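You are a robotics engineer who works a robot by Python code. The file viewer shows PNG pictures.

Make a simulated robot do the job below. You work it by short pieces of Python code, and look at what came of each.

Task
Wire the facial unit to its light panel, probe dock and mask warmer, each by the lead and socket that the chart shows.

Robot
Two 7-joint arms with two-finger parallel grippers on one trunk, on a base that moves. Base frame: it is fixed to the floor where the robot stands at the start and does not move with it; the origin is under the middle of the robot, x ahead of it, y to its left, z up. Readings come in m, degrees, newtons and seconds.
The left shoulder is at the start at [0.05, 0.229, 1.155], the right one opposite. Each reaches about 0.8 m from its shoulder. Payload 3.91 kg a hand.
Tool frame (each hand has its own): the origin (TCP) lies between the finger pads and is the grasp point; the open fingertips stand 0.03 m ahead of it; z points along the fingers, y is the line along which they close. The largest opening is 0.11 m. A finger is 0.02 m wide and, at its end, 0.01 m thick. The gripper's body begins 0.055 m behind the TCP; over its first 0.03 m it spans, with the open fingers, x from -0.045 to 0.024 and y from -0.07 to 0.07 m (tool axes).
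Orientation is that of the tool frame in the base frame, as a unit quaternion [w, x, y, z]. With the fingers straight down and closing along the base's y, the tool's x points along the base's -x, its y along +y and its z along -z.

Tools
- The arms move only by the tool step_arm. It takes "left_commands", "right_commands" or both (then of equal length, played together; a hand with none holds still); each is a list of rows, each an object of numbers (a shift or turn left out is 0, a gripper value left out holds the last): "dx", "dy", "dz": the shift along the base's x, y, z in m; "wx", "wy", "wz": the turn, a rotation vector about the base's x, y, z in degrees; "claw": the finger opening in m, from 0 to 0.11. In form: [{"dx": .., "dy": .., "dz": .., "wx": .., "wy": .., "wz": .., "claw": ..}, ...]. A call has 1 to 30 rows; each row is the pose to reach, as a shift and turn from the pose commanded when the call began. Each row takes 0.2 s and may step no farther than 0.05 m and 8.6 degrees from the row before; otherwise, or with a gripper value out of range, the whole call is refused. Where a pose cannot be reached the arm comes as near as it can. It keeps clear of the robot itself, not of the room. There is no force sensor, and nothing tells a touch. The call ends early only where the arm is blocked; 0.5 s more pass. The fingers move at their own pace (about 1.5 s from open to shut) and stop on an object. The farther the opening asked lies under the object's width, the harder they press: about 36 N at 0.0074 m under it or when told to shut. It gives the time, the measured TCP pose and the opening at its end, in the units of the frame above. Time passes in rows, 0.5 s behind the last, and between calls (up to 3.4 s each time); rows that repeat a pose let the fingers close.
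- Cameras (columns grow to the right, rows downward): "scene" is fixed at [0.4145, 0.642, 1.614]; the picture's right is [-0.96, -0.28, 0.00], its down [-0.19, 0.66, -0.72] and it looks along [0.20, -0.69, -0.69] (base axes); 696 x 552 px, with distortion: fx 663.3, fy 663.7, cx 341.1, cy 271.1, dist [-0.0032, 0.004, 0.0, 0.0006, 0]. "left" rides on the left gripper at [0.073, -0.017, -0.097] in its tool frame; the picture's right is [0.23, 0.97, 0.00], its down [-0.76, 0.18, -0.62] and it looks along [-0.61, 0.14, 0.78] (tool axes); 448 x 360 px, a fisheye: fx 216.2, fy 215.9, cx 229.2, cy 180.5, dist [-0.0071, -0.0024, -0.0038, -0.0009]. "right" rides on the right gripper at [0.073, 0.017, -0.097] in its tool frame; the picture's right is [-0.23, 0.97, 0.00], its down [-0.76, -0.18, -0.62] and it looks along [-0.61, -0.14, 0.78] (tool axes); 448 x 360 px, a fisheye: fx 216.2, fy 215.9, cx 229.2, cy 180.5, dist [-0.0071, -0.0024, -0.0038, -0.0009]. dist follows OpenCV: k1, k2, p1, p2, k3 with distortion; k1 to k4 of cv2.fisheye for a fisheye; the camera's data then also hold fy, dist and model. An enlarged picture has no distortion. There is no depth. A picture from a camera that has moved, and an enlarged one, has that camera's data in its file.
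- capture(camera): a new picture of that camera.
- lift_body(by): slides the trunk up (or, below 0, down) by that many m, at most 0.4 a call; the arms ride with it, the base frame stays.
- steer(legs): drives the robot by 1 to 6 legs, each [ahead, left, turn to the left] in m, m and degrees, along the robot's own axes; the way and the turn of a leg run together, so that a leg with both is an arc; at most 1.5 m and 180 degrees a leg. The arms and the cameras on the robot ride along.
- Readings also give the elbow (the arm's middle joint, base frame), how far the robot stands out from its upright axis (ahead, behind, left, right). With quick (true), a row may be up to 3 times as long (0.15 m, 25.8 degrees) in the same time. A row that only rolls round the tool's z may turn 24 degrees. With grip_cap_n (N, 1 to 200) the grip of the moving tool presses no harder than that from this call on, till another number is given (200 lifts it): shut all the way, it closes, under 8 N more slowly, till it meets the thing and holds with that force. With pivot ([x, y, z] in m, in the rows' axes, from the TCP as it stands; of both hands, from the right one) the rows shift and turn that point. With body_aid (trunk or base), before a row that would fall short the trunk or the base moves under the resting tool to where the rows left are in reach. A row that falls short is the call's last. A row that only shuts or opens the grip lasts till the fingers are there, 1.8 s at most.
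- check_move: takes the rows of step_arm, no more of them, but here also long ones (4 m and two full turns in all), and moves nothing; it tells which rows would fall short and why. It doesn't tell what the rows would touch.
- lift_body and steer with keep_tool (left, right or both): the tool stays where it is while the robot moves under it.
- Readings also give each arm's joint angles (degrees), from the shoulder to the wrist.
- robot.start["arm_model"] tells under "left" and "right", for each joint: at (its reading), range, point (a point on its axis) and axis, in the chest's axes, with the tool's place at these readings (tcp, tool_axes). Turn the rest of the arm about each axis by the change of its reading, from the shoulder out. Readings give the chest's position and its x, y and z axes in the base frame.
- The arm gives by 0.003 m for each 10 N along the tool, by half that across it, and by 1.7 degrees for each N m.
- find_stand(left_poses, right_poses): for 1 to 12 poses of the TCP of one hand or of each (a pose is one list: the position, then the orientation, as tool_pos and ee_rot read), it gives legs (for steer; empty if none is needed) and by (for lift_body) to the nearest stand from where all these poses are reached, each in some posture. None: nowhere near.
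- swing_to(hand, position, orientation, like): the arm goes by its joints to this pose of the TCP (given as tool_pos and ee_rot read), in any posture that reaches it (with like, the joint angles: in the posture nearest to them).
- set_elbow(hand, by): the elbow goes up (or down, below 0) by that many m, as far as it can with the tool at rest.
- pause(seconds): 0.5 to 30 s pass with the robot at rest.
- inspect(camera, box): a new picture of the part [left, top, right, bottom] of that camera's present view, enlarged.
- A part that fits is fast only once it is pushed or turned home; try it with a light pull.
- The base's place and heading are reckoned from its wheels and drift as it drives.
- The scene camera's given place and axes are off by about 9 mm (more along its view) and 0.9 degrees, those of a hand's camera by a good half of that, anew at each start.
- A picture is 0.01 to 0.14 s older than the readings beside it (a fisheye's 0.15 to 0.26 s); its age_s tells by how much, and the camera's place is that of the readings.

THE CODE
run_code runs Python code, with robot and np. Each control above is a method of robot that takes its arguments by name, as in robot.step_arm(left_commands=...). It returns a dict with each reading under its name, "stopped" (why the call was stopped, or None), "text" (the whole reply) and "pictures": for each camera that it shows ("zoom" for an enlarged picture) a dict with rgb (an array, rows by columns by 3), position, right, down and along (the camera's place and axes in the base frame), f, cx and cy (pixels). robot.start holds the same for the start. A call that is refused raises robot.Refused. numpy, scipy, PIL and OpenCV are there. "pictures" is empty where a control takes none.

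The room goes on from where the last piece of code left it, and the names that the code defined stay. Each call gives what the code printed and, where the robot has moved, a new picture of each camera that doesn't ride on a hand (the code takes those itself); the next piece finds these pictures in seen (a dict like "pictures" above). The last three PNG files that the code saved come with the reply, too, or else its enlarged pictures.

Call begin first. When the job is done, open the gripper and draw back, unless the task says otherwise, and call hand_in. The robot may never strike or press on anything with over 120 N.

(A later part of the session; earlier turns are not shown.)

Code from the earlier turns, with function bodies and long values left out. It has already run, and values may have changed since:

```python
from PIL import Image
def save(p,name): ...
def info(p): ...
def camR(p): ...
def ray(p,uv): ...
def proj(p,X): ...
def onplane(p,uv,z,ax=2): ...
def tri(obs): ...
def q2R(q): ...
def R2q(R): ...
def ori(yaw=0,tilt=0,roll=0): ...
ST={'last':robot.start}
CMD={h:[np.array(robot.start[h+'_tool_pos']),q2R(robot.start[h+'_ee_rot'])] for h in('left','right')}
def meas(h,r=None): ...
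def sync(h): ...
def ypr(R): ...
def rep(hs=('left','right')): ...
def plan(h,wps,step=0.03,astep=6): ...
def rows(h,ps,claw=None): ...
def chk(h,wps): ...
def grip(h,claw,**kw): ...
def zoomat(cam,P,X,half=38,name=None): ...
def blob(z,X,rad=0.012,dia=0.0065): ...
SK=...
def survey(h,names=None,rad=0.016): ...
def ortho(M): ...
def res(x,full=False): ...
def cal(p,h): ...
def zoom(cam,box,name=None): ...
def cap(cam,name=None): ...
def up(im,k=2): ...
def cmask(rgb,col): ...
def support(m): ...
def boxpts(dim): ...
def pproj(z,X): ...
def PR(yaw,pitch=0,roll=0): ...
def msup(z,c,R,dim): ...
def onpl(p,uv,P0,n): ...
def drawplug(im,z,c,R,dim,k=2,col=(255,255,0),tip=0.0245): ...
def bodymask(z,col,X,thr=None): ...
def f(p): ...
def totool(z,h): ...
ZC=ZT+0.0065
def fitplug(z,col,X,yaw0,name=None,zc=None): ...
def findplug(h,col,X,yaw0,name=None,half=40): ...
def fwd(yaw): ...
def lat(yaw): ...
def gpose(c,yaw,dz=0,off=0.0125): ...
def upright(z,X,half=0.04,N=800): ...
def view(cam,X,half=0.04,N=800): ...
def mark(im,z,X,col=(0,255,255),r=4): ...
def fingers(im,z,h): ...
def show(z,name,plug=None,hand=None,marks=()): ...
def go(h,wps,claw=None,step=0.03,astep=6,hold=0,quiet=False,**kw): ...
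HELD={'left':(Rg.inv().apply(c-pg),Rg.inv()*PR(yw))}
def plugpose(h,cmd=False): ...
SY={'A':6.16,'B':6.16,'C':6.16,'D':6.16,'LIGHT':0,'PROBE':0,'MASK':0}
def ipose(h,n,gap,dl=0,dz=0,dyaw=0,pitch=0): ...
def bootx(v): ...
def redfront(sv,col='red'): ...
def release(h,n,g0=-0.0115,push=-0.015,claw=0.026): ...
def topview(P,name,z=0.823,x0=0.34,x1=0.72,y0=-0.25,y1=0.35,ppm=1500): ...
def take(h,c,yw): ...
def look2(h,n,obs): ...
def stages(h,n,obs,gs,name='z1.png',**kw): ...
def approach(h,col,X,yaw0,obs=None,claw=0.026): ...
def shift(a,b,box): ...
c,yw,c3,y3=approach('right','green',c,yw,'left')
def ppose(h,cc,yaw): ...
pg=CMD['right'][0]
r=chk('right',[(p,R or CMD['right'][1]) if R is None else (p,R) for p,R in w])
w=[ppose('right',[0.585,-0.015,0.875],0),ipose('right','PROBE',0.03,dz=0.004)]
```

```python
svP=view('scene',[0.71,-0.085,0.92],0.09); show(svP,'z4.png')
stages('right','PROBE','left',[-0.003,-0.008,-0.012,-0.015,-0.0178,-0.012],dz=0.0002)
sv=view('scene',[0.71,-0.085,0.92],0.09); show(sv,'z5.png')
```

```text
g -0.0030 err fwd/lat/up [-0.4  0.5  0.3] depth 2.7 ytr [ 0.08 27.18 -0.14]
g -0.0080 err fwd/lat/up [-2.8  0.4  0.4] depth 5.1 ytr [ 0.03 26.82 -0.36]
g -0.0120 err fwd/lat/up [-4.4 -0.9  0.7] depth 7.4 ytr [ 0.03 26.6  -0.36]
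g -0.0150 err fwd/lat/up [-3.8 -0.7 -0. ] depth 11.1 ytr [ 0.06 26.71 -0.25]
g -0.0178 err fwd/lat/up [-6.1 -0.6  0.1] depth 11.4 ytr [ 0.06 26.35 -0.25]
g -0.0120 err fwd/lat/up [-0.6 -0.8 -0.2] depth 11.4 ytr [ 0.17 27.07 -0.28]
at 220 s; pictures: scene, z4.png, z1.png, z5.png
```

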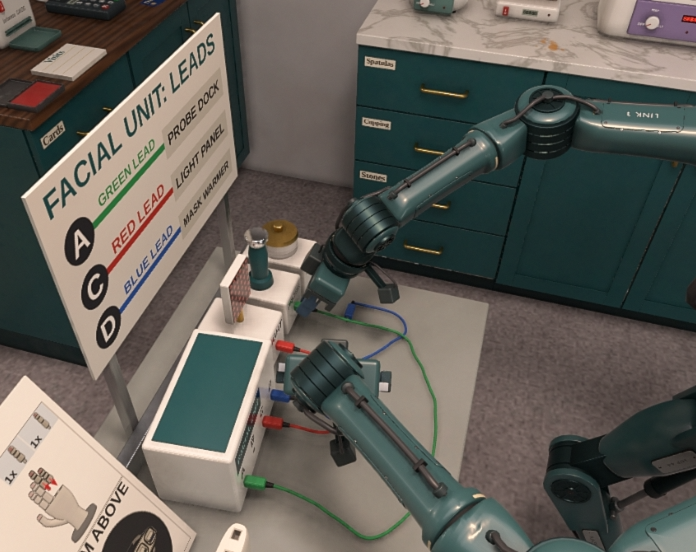

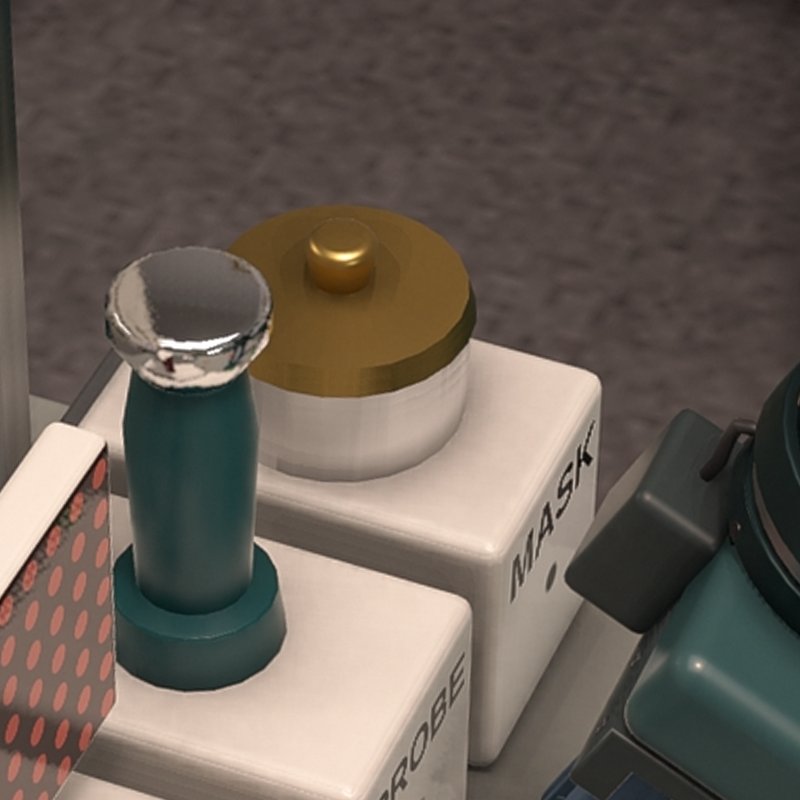

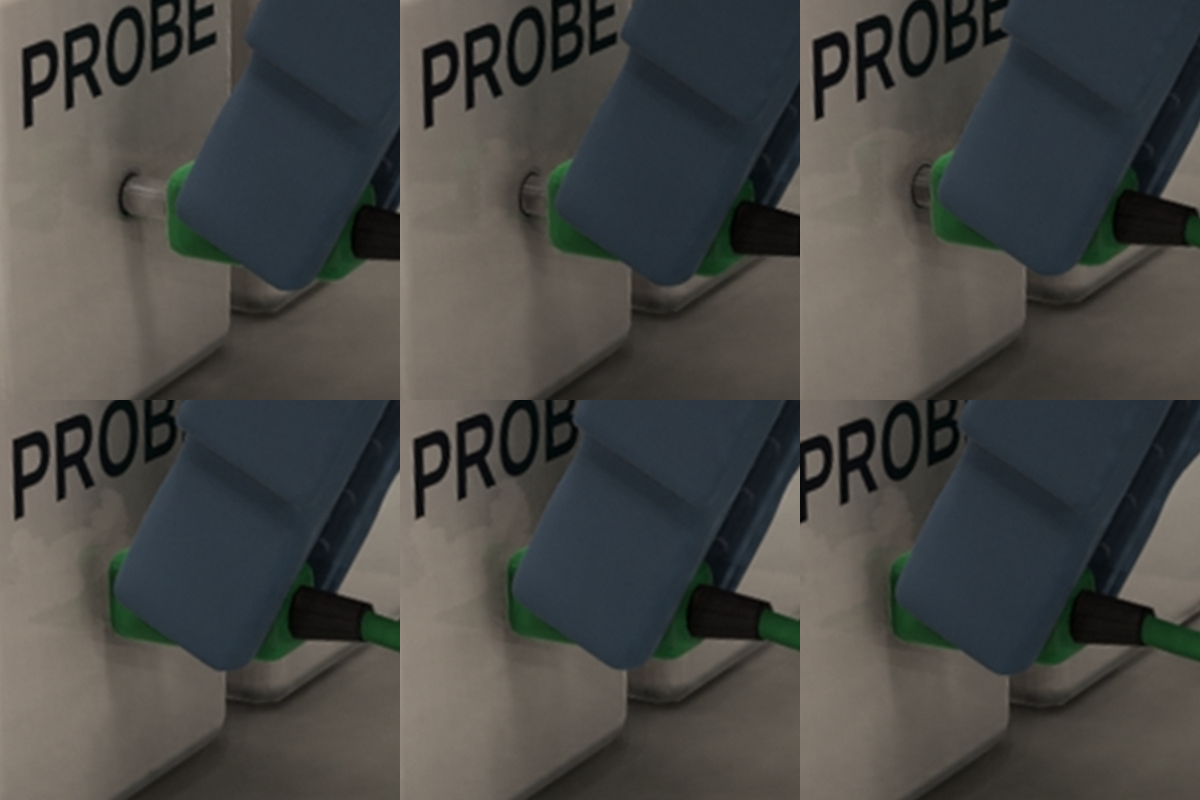

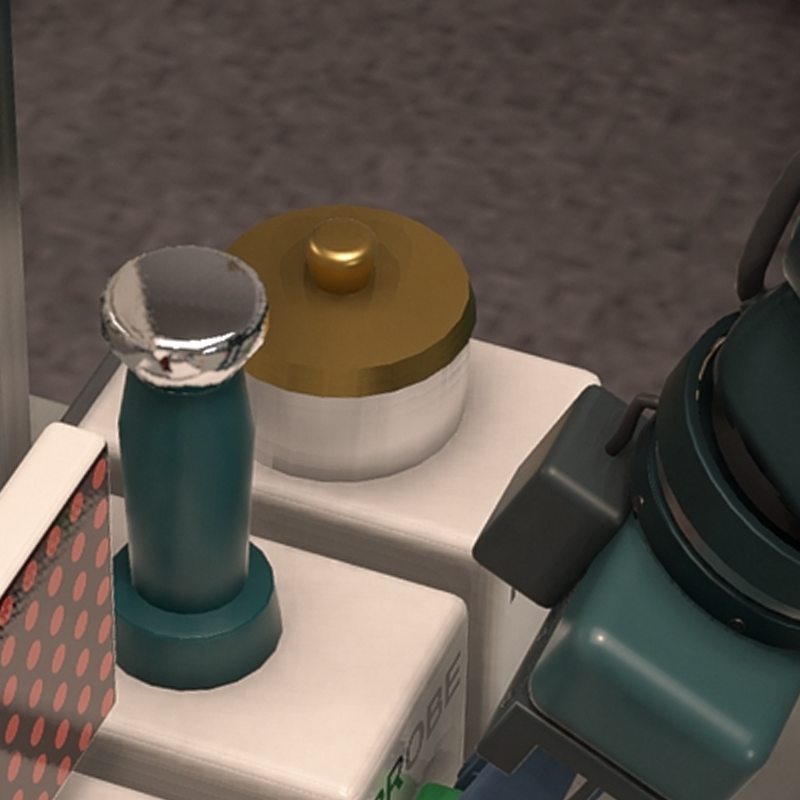

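```python
stages('right','PROBE','left',[-0.010],name='t.png')
release('right','PROBE',g0=-0.0117,push=-0.017,claw=0.026)
v=view('left',SK['PROBE']-0.015*fwd(0),0.035); show(v,'z2.png')
go('left',[([0.55,0.17,0.95],ori(-78,36))],quiet=True)
go('right',[([0.585,-0.09,0.94],ori(45,15))],hold=3)
c,yw=findplug('right','blue',[0.597,-0.083,ZC],90,'z1.png')
P=cap('right'); topview(P,'top.png',x0=0.45,y1=0.1)
chk('right',[gpose(c,yw,0.045),gpose(c,yw,0.0)])
```

```text
g -0.0100 err fwd/lat/up [ 1.2 -0.9 -0.2] depth 11.4 ytr [ 0.25 27.41  0.06]
right gap 0.0261 None
right pos [ 0.609  -0.0437  0.932 ] ytr [ 0.22 27.18 -0.05] gap 0.0261 err mm [ 0.5 -1.1  0.5] q [93.0, 14.1, -104.8, 74.7, 70.9, -65.1, 67.8] elb [0.3564, -0.2834, 1.1637]
t 225.7 stopped None chest [-0.0003, -0.0009, 1.1534] base [-0.0009, 0.0004, 0.3]
right pos [ 0.5841 -0.0914  0.9393] ytr [45.2  15.15 -0.08] gap 0.0261 err mm [-0.9 -1.4 -0.7] q [90.6, 24.4, -97.9, 74.2, 91.2, -67.6, 4.7] elb [0.3419, -0.339, 1.1616]
t 228.8 stopped None chest [0.0005, -0.0016, 1.1601] base [-0.0009, 0.0004, 0.3]
blue c [ 0.595  -0.0831  0.8257] yaw 90.6 rms 0.95
every row is in reach
at 229 s; pictures: scene, z2.png, z1.png, top.png
```

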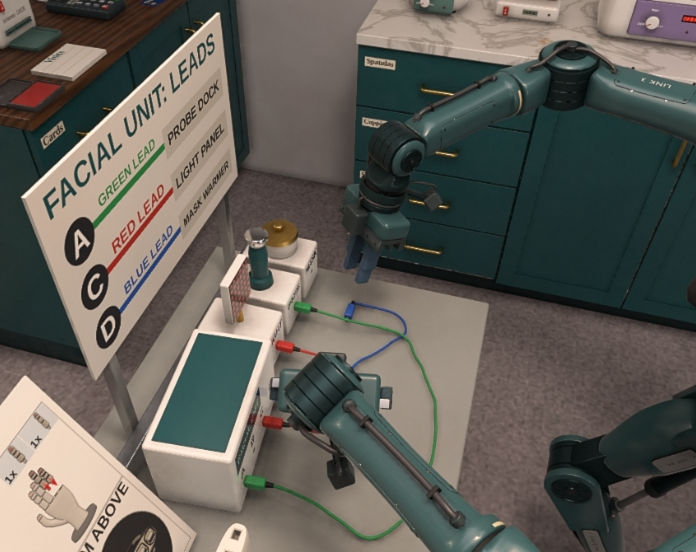

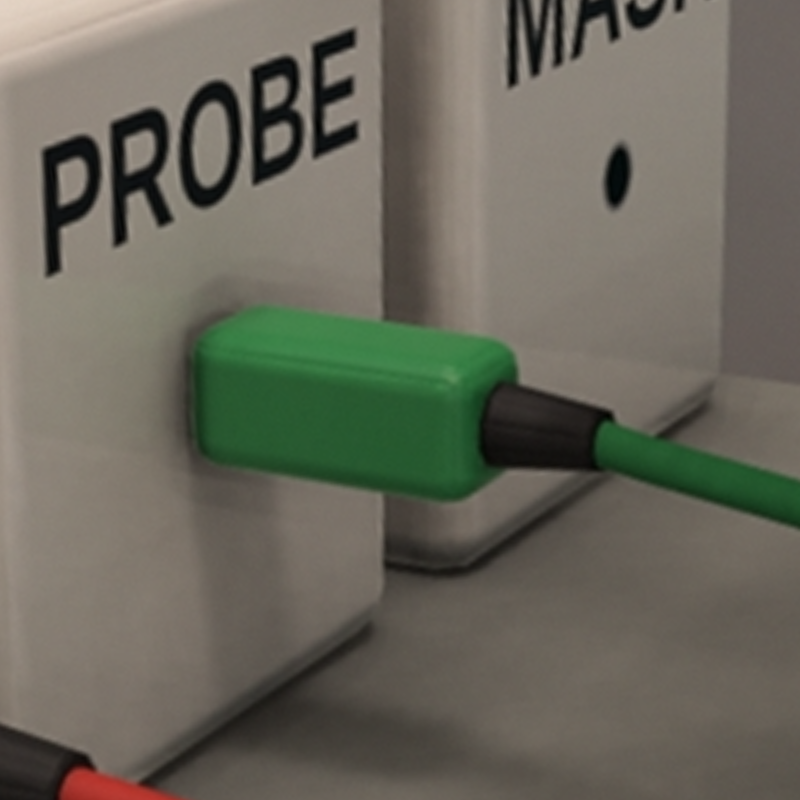

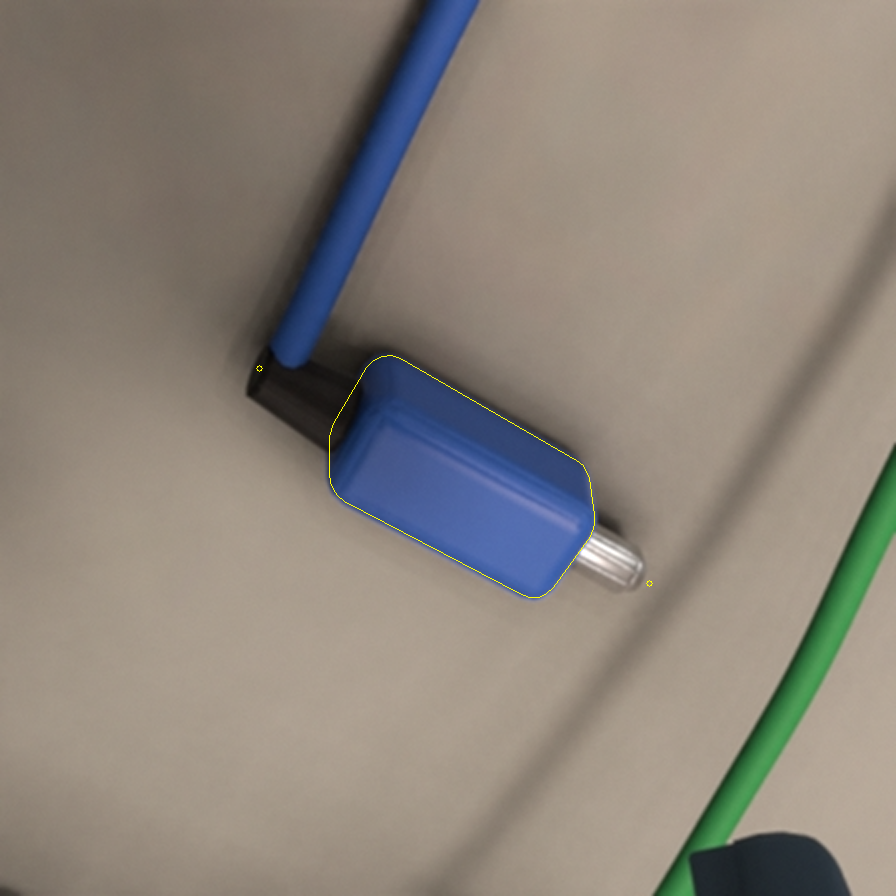

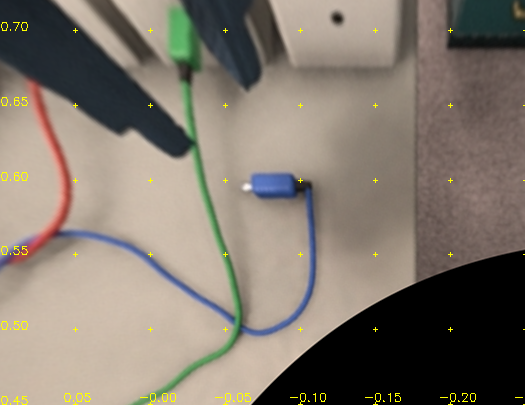

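```python
c,yw,c3,y3=approach('right','blue',c,yw,'left',claw=0.026)
sv=view('scene',[0.63,-0.10,0.88],0.08); show(sv,'z5.png')
```

```text
blue c [ 0.595  -0.0831  0.8257] yaw 90.7 rms 0.93
every row is in reach
blue c [ 0.5945 -0.0812  0.8257] yaw 90.9 rms 0.65
blue c [ 0.5952 -0.0819  0.8257] yaw 91.0 rms 0.59
right pos [ 0.5944 -0.0932  0.8522] ytr [91.08 26.91 -0.01] gap 0.0261 err mm [-0.6  0.9  0.2] q [74.3, 20.5, -86.7, 51.8, 104.8, -66.8, -66.7] elb [0.3361, -0.3205, 1.0802]
t 234.6 stopped None chest [-0.0002, -0.0, 1.1608] base [-0.0009, 0.0004, 0.3]
blue c [ 0.5932 -0.0865  0.8257] yaw 80.7 rms 6.33
seen in tool [0.006  0.0011 0.0267]
at 235 s; pictures: scene, z1.png, z2.png, z5.png
```

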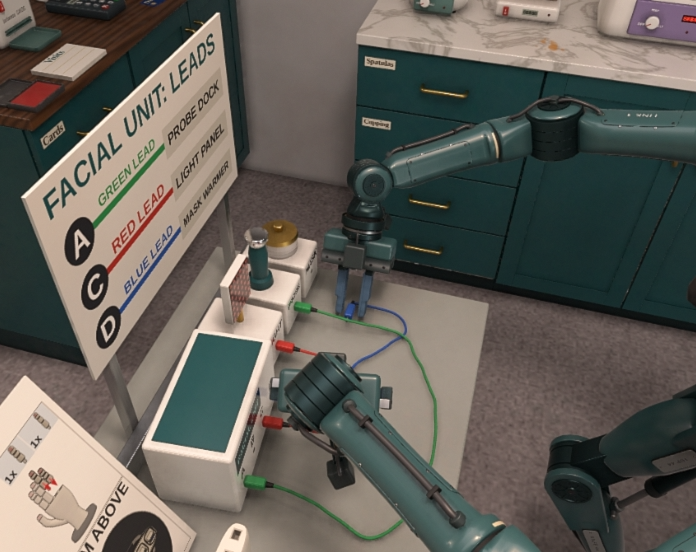

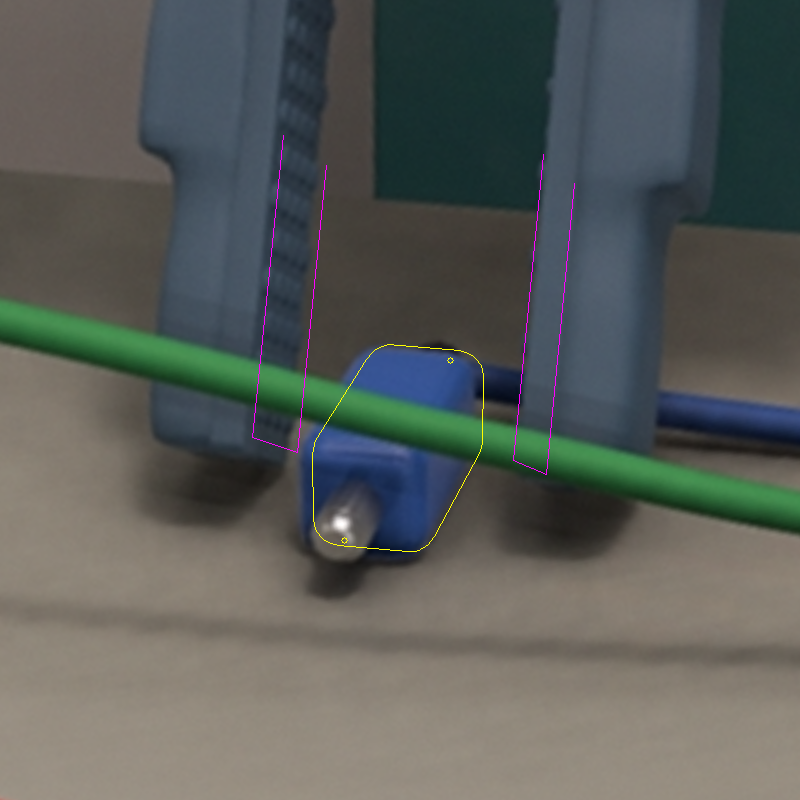

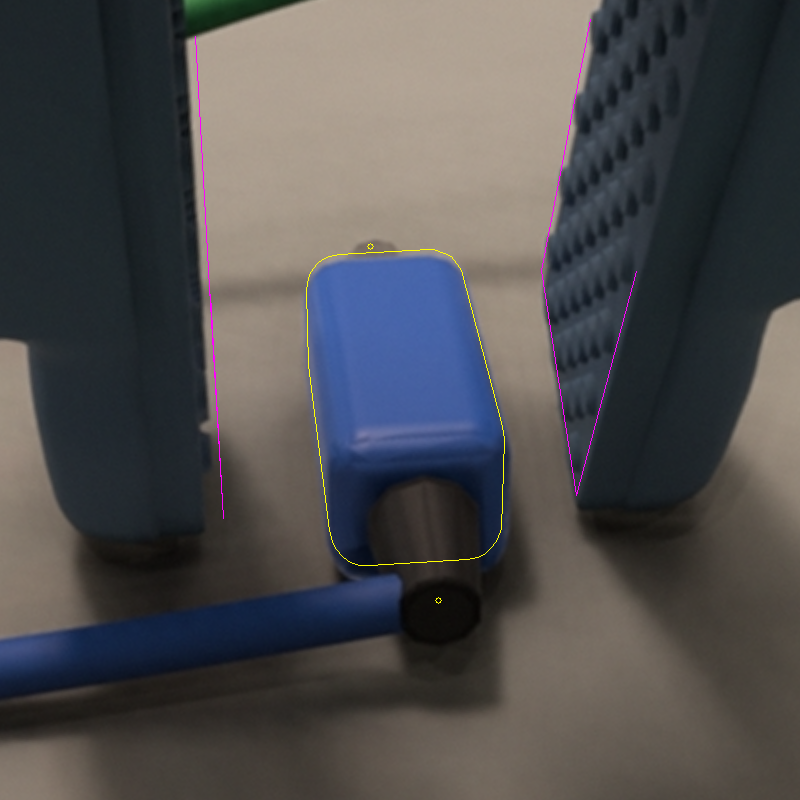

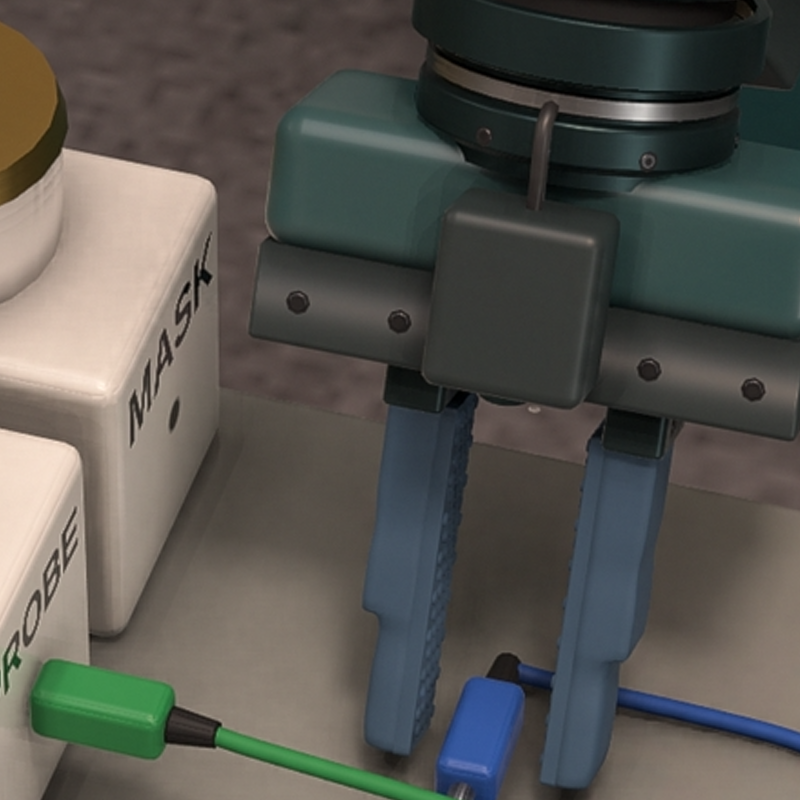

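```python
c=c-0.0015*fwd(yw)
go('right',[gpose(c,yw,0.0)],hold=2,quiet=True)
take('right',c,yw)
pg=CMD['right'][0]
w=[(pg+[0,-0.008,0.015],None),ppose('right',[0.595,-0.105,0.862],80),ppose('right',[0.605,-0.125,0.865],10),ipose('right','MASK',0.03,dz=0.004)]
go('right',w,step=0.012,astep=5,quiet=True)
go('left',[([0.56,0.06,0.93],ori(-78,38))],quiet=True)
go('right',[ipose('right','MASK',0.008)],step=0.008,hold=4)
v,v2=look2('right','MASK','left'); cap('right','r.png');
```

```text
right gap 0.0118 None
held [ 0.0008 -0.      0.0291]
right pos [ 0.6311 -0.1286  0.8811] ytr [-0.11 27.18  0.03] gap 0.0118 err mm [ 0.5 -0.9 -0.4] q [82.2, 23.9, -98.6, 72.4, 63.1, -60.3, 58.3] elb [0.3412, -0.3337, 1.1217]
t 243.5 stopped None chest [0.0005, -0.0, 1.1623] base [-0.0009, 0.0004, 0.3]
at 244 s; pictures: scene, z2.png, z3.png, r.png
```

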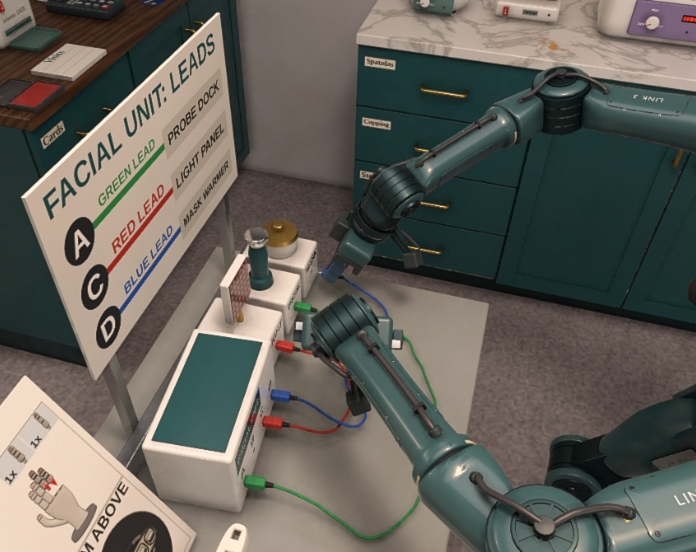

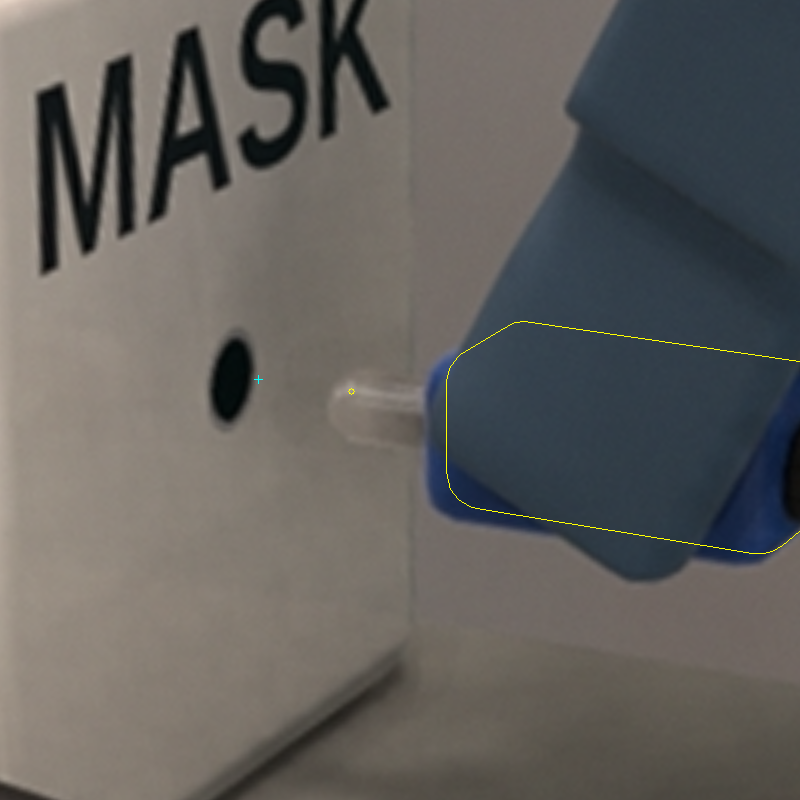

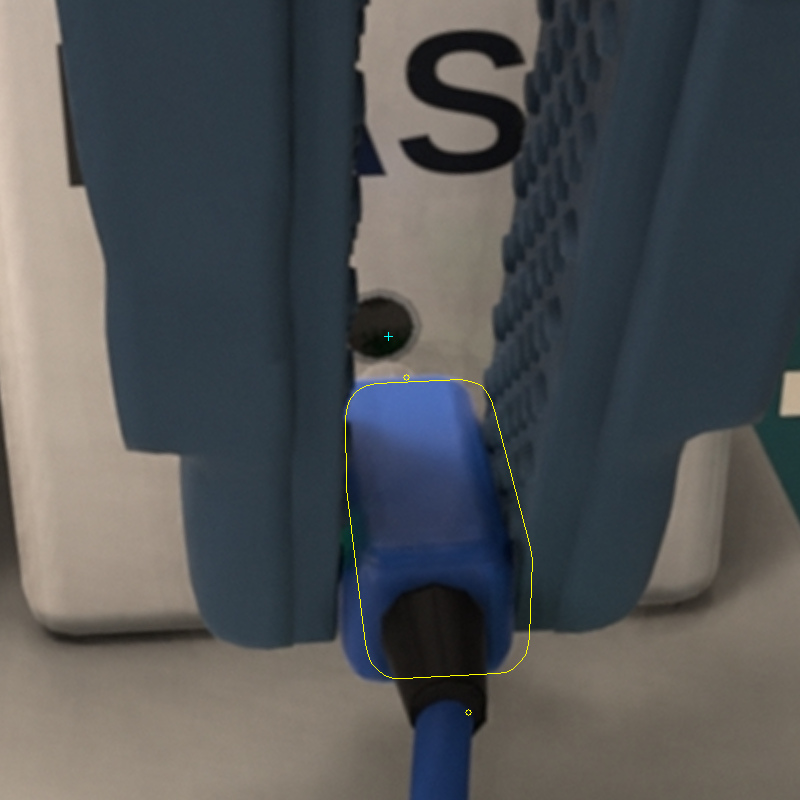

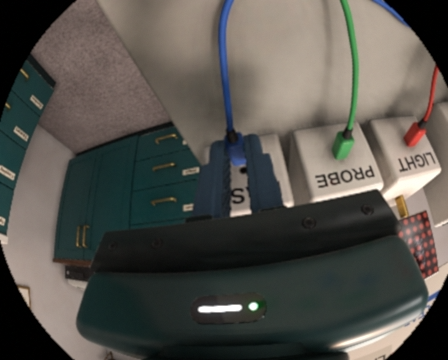

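```python
go('right',[ipose('right','MASK',0.004,dz=0.0008)],step=0.002,hold=1,quiet=True)
stages('right','MASK','left',[-0.002,-0.008,-0.012,-0.015,-0.0178,-0.012],dz=0.0008)
sv=view('scene',[0.71,-0.085,0.92],0.09); show(sv,'z5.png'); print(shift(svP,sv,(290,200,480,400)))
```

```text
g -0.0020 err fwd/lat/up [-0.6 -1.  -0.2] depth 1.4 ytr [-0.08 27.07  0.14]
g -0.0080 err fwd/lat/up [-2.9  0.2 -1.1] depth 5.0 ytr [-0.   26.71  0.  ]
g -0.0120 err fwd/lat/up [-4.6 -1.7  0.2] depth 7.2 ytr [-0.03 26.6  -0.11]
g -0.0150 err fwd/lat/up [-3.9  0.8 -1.2] depth 10.9 ytr [-0.03 26.6  -0.11]
g -0.0178 err fwd/lat/up [-6.6  0.9 -1.1] depth 11.0 ytr [-0.11 26.49  0.03]
g -0.0120 err fwd/lat/up [-1.1  0.8 -1.5] depth 11.0 ytr [ 0.14 27.18  0.08]
(-4, -1, 0.927)
at 251 s; pictures: scene, z1.png, z5.png
```

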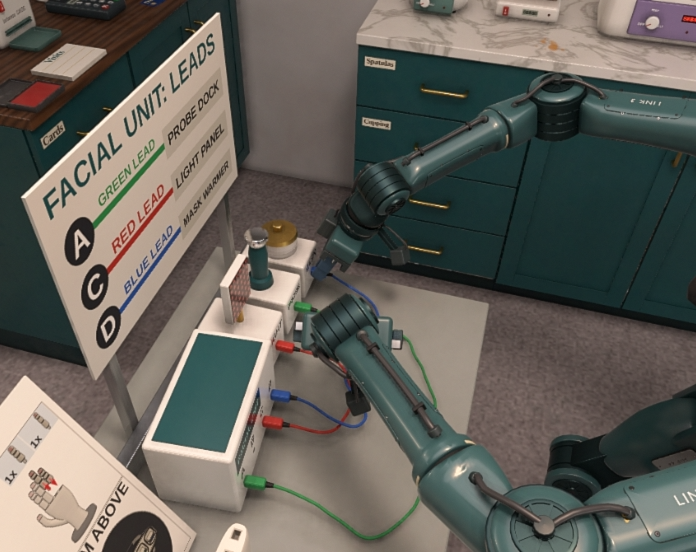

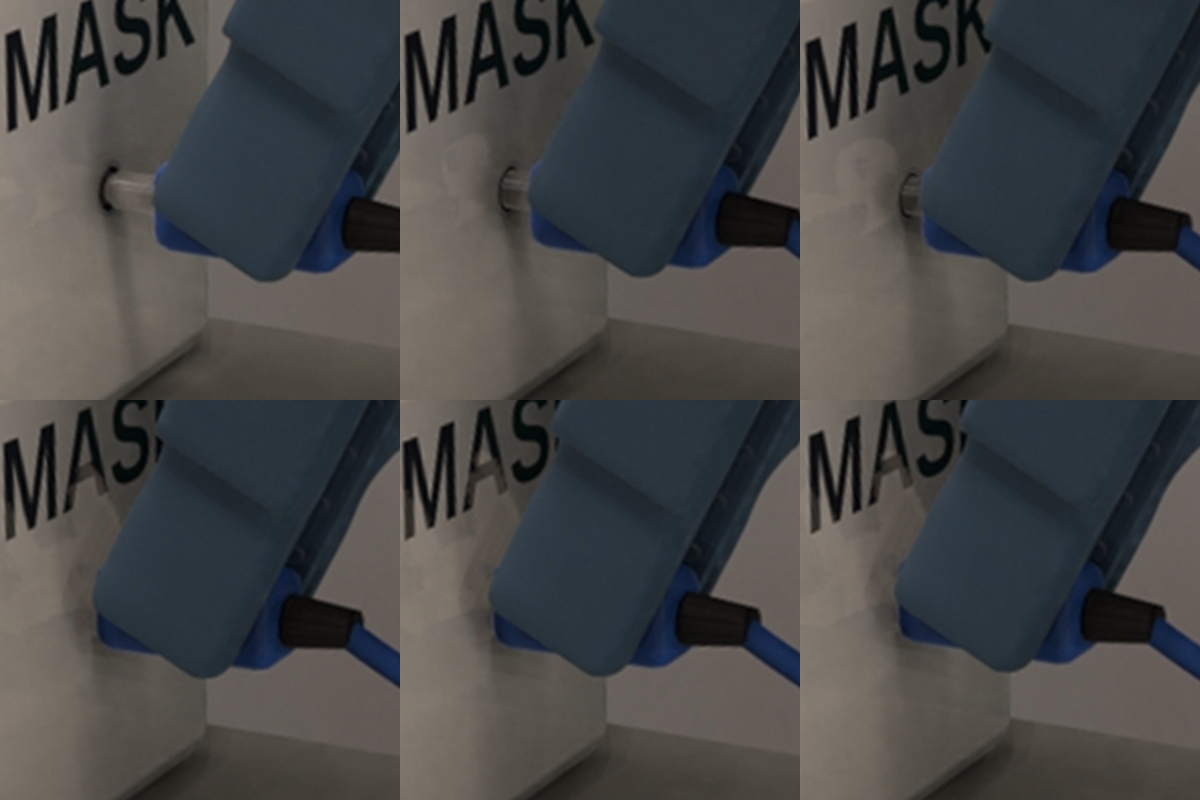

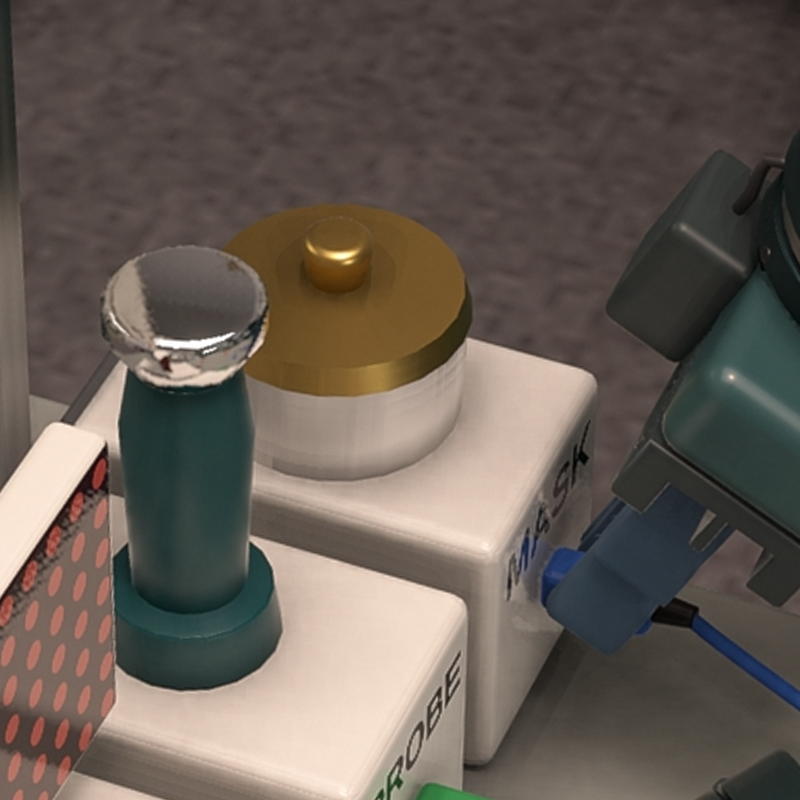

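```python
stages('right','MASK','left',[-0.0097],name='t.png')
release('right','MASK',g0=-0.0113,push=-0.0165,claw=0.026)
v=view('left',SK['MASK']-0.015*fwd(0),0.035); show(v,'z2.png')
go('right',[([0.53,-0.2,1.02],ori(0,20))],quiet=True)
go('left',[([0.54,0.08,0.98],ori(-40,20)),([0.54,0.05,0.98],ori(0,0))],hold=3)
P=cap('left','l.png'); topview(P,'top.png')
```

```text
g -0.0097 err fwd/lat/up [ 1.1  0.7 -0.9] depth 11.0 ytr [ 0.03 27.54  0.11]
right gap 0.0257 None
right pos [ 0.6097 -0.1286  0.9308] ytr [ 0.03 27.18  0.11] gap 0.0257 err mm [-0.2 -0.9 -0.7] q [87.0, 28.1, -96.9, 81.8, 64.7, -66.4, 60.9] elb [0.3325, -0.3587, 1.1469]
t 257.0 stopped None chest [-0.0005, -0.0001, 1.1632] base [-0.0009, 0.0004, 0.3]
left pos [0.5405 0.0497 0.9804] ytr [ 0.11  0.11 -0.34] gap 0.1101 err mm [ 0.5 -0.3  0.4] q [94.7, 14.3, -96.0, 70.2, 96.0, -86.8, 55.6] elb [0.3536, 0.2862, 1.182]
t 262.1 stopped None chest [0.0006, 0.0004, 1.1611] base [-0.0009, 0.0004, 0.3]
at 262 s; pictures: scene, z2.png, l.png, top.png
```

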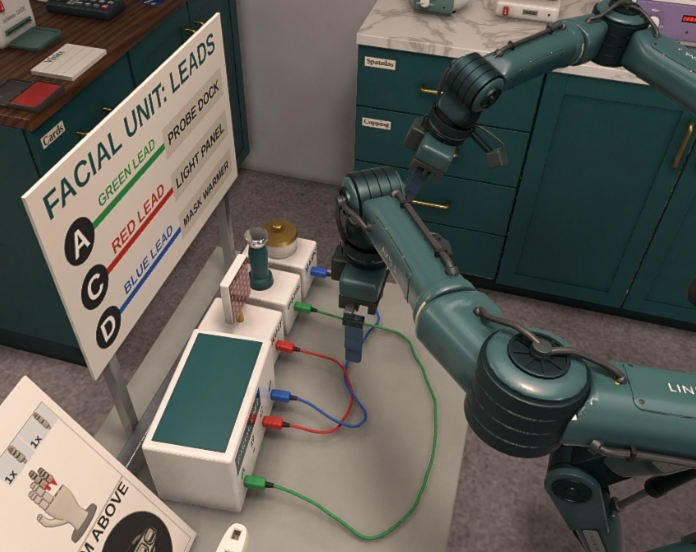

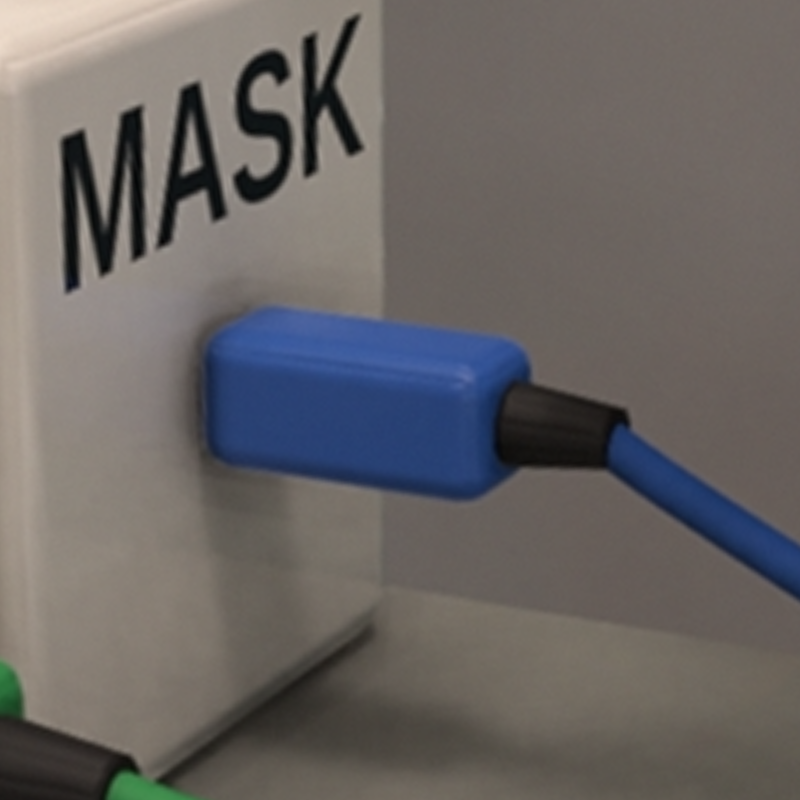

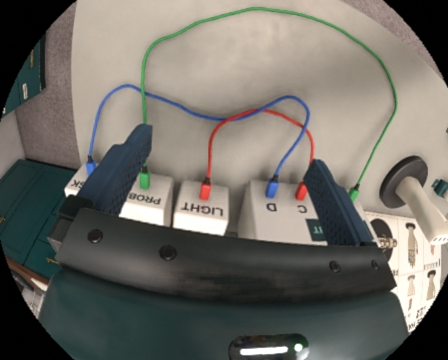

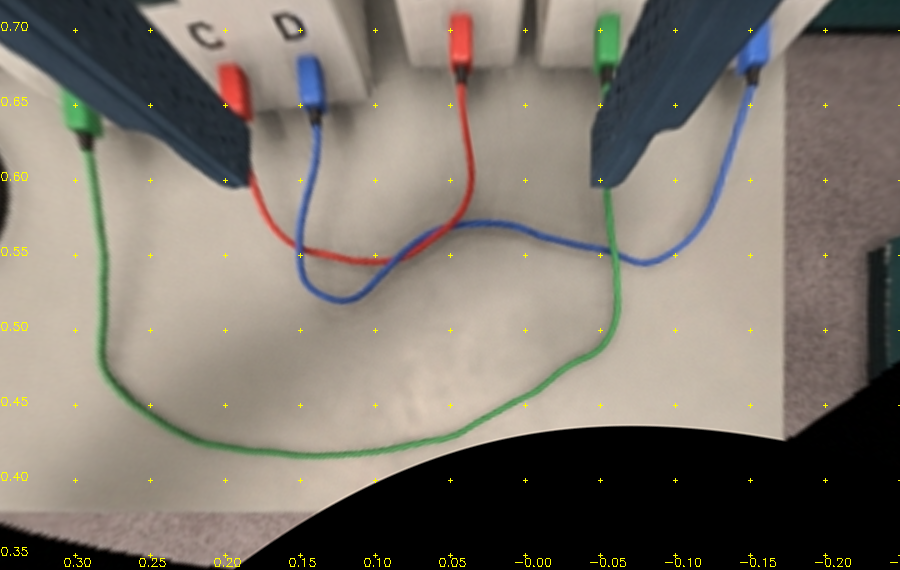

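```python
go('left',[([0.45,0.15,1.06],ori(0,5)),([0.36,0.22,1.12],ori(0,10))],claw=0.11,quiet=True)
go('right',[([0.40,-0.22,1.10],ori(0,15))],claw=0.11,quiet=True)
ST['last']=robot.pause(seconds=5); rep()
SCP=cap('scene')
tiles=[view('scene',SK[n]-0.012*fwd(SY[n])+[0.008,0.005,-0.003],0.04,N=400)['rgb'] for n in('A','C','D','LIGHT','PROBE','MASK')]
Image.fromarray(np.vstack([np.hstack(tiles[:3]),np.hstack(tiles[3:])])).save('z1.png')
zoom('scene',[10,5,260,385],'z2.png'); cap('right','r.png');
```

```text
left pos [0.3589 0.2182 1.1204] ytr [-0.12  9.98 -0.1 ] gap 0.1101 err mm [-1.1 -1.8  0.4] q [113.6, 59.6, -85.7, 126.2, 105.2, -98.6, 68.0] elb [0.21, 0.4851, 1.2352]
right pos [ 0.3993 -0.2196  1.1011] ytr [-0.   15.29  0.  ] gap 0.11 err mm [-0.7  0.4  1.1] q [107.4, 58.7, -85.1, 124.0, 94.6, -94.9, 65.5] elb [0.2225, -0.4844, 1.2239]
t 271.4 stopped None chest [-0.0013, -0.0001, 1.164] base [-0.0009, 0.0004, 0.3]
at 271 s; pictures: scene, z1.png, z2.png, r.png
```

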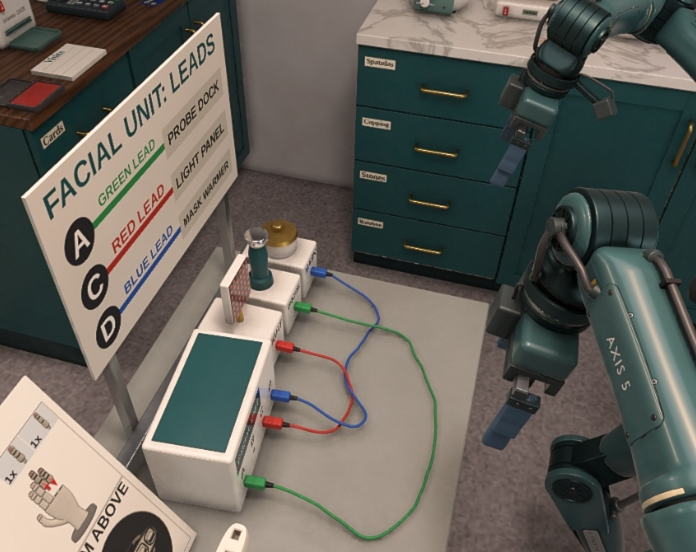

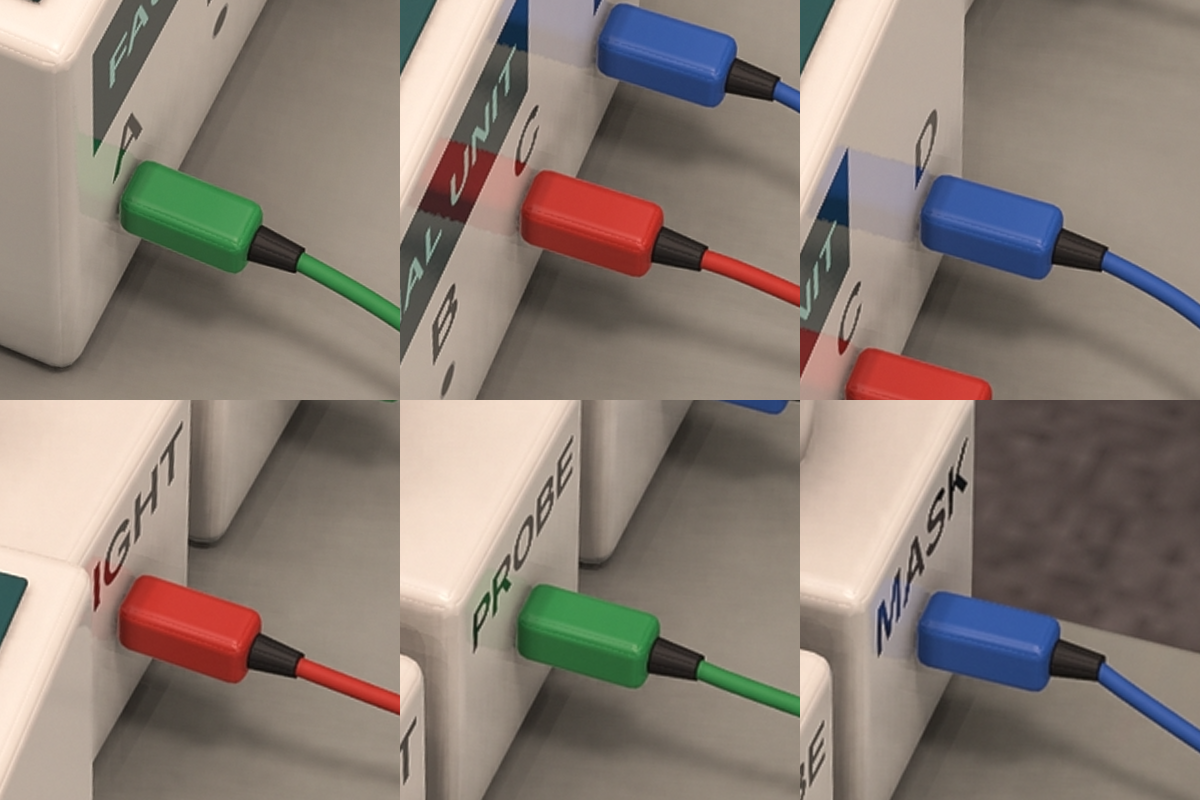

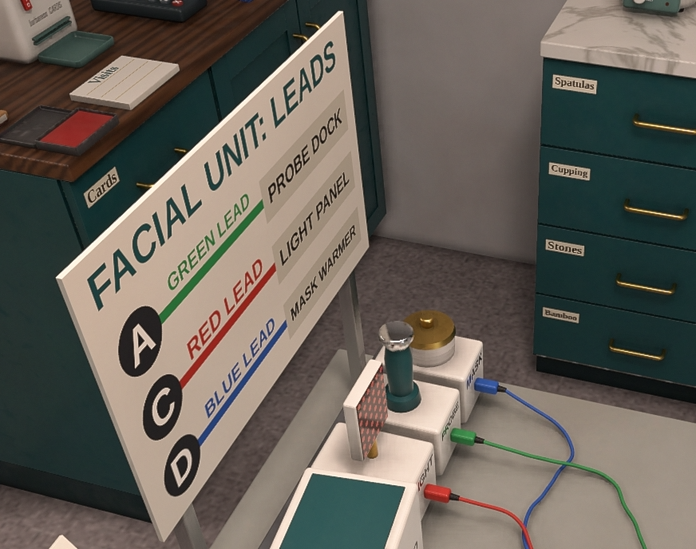

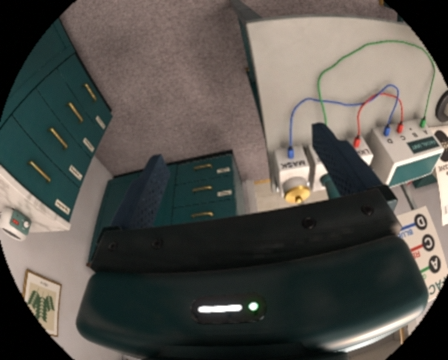

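Request:
hand_in()

```text
Handed in.
```

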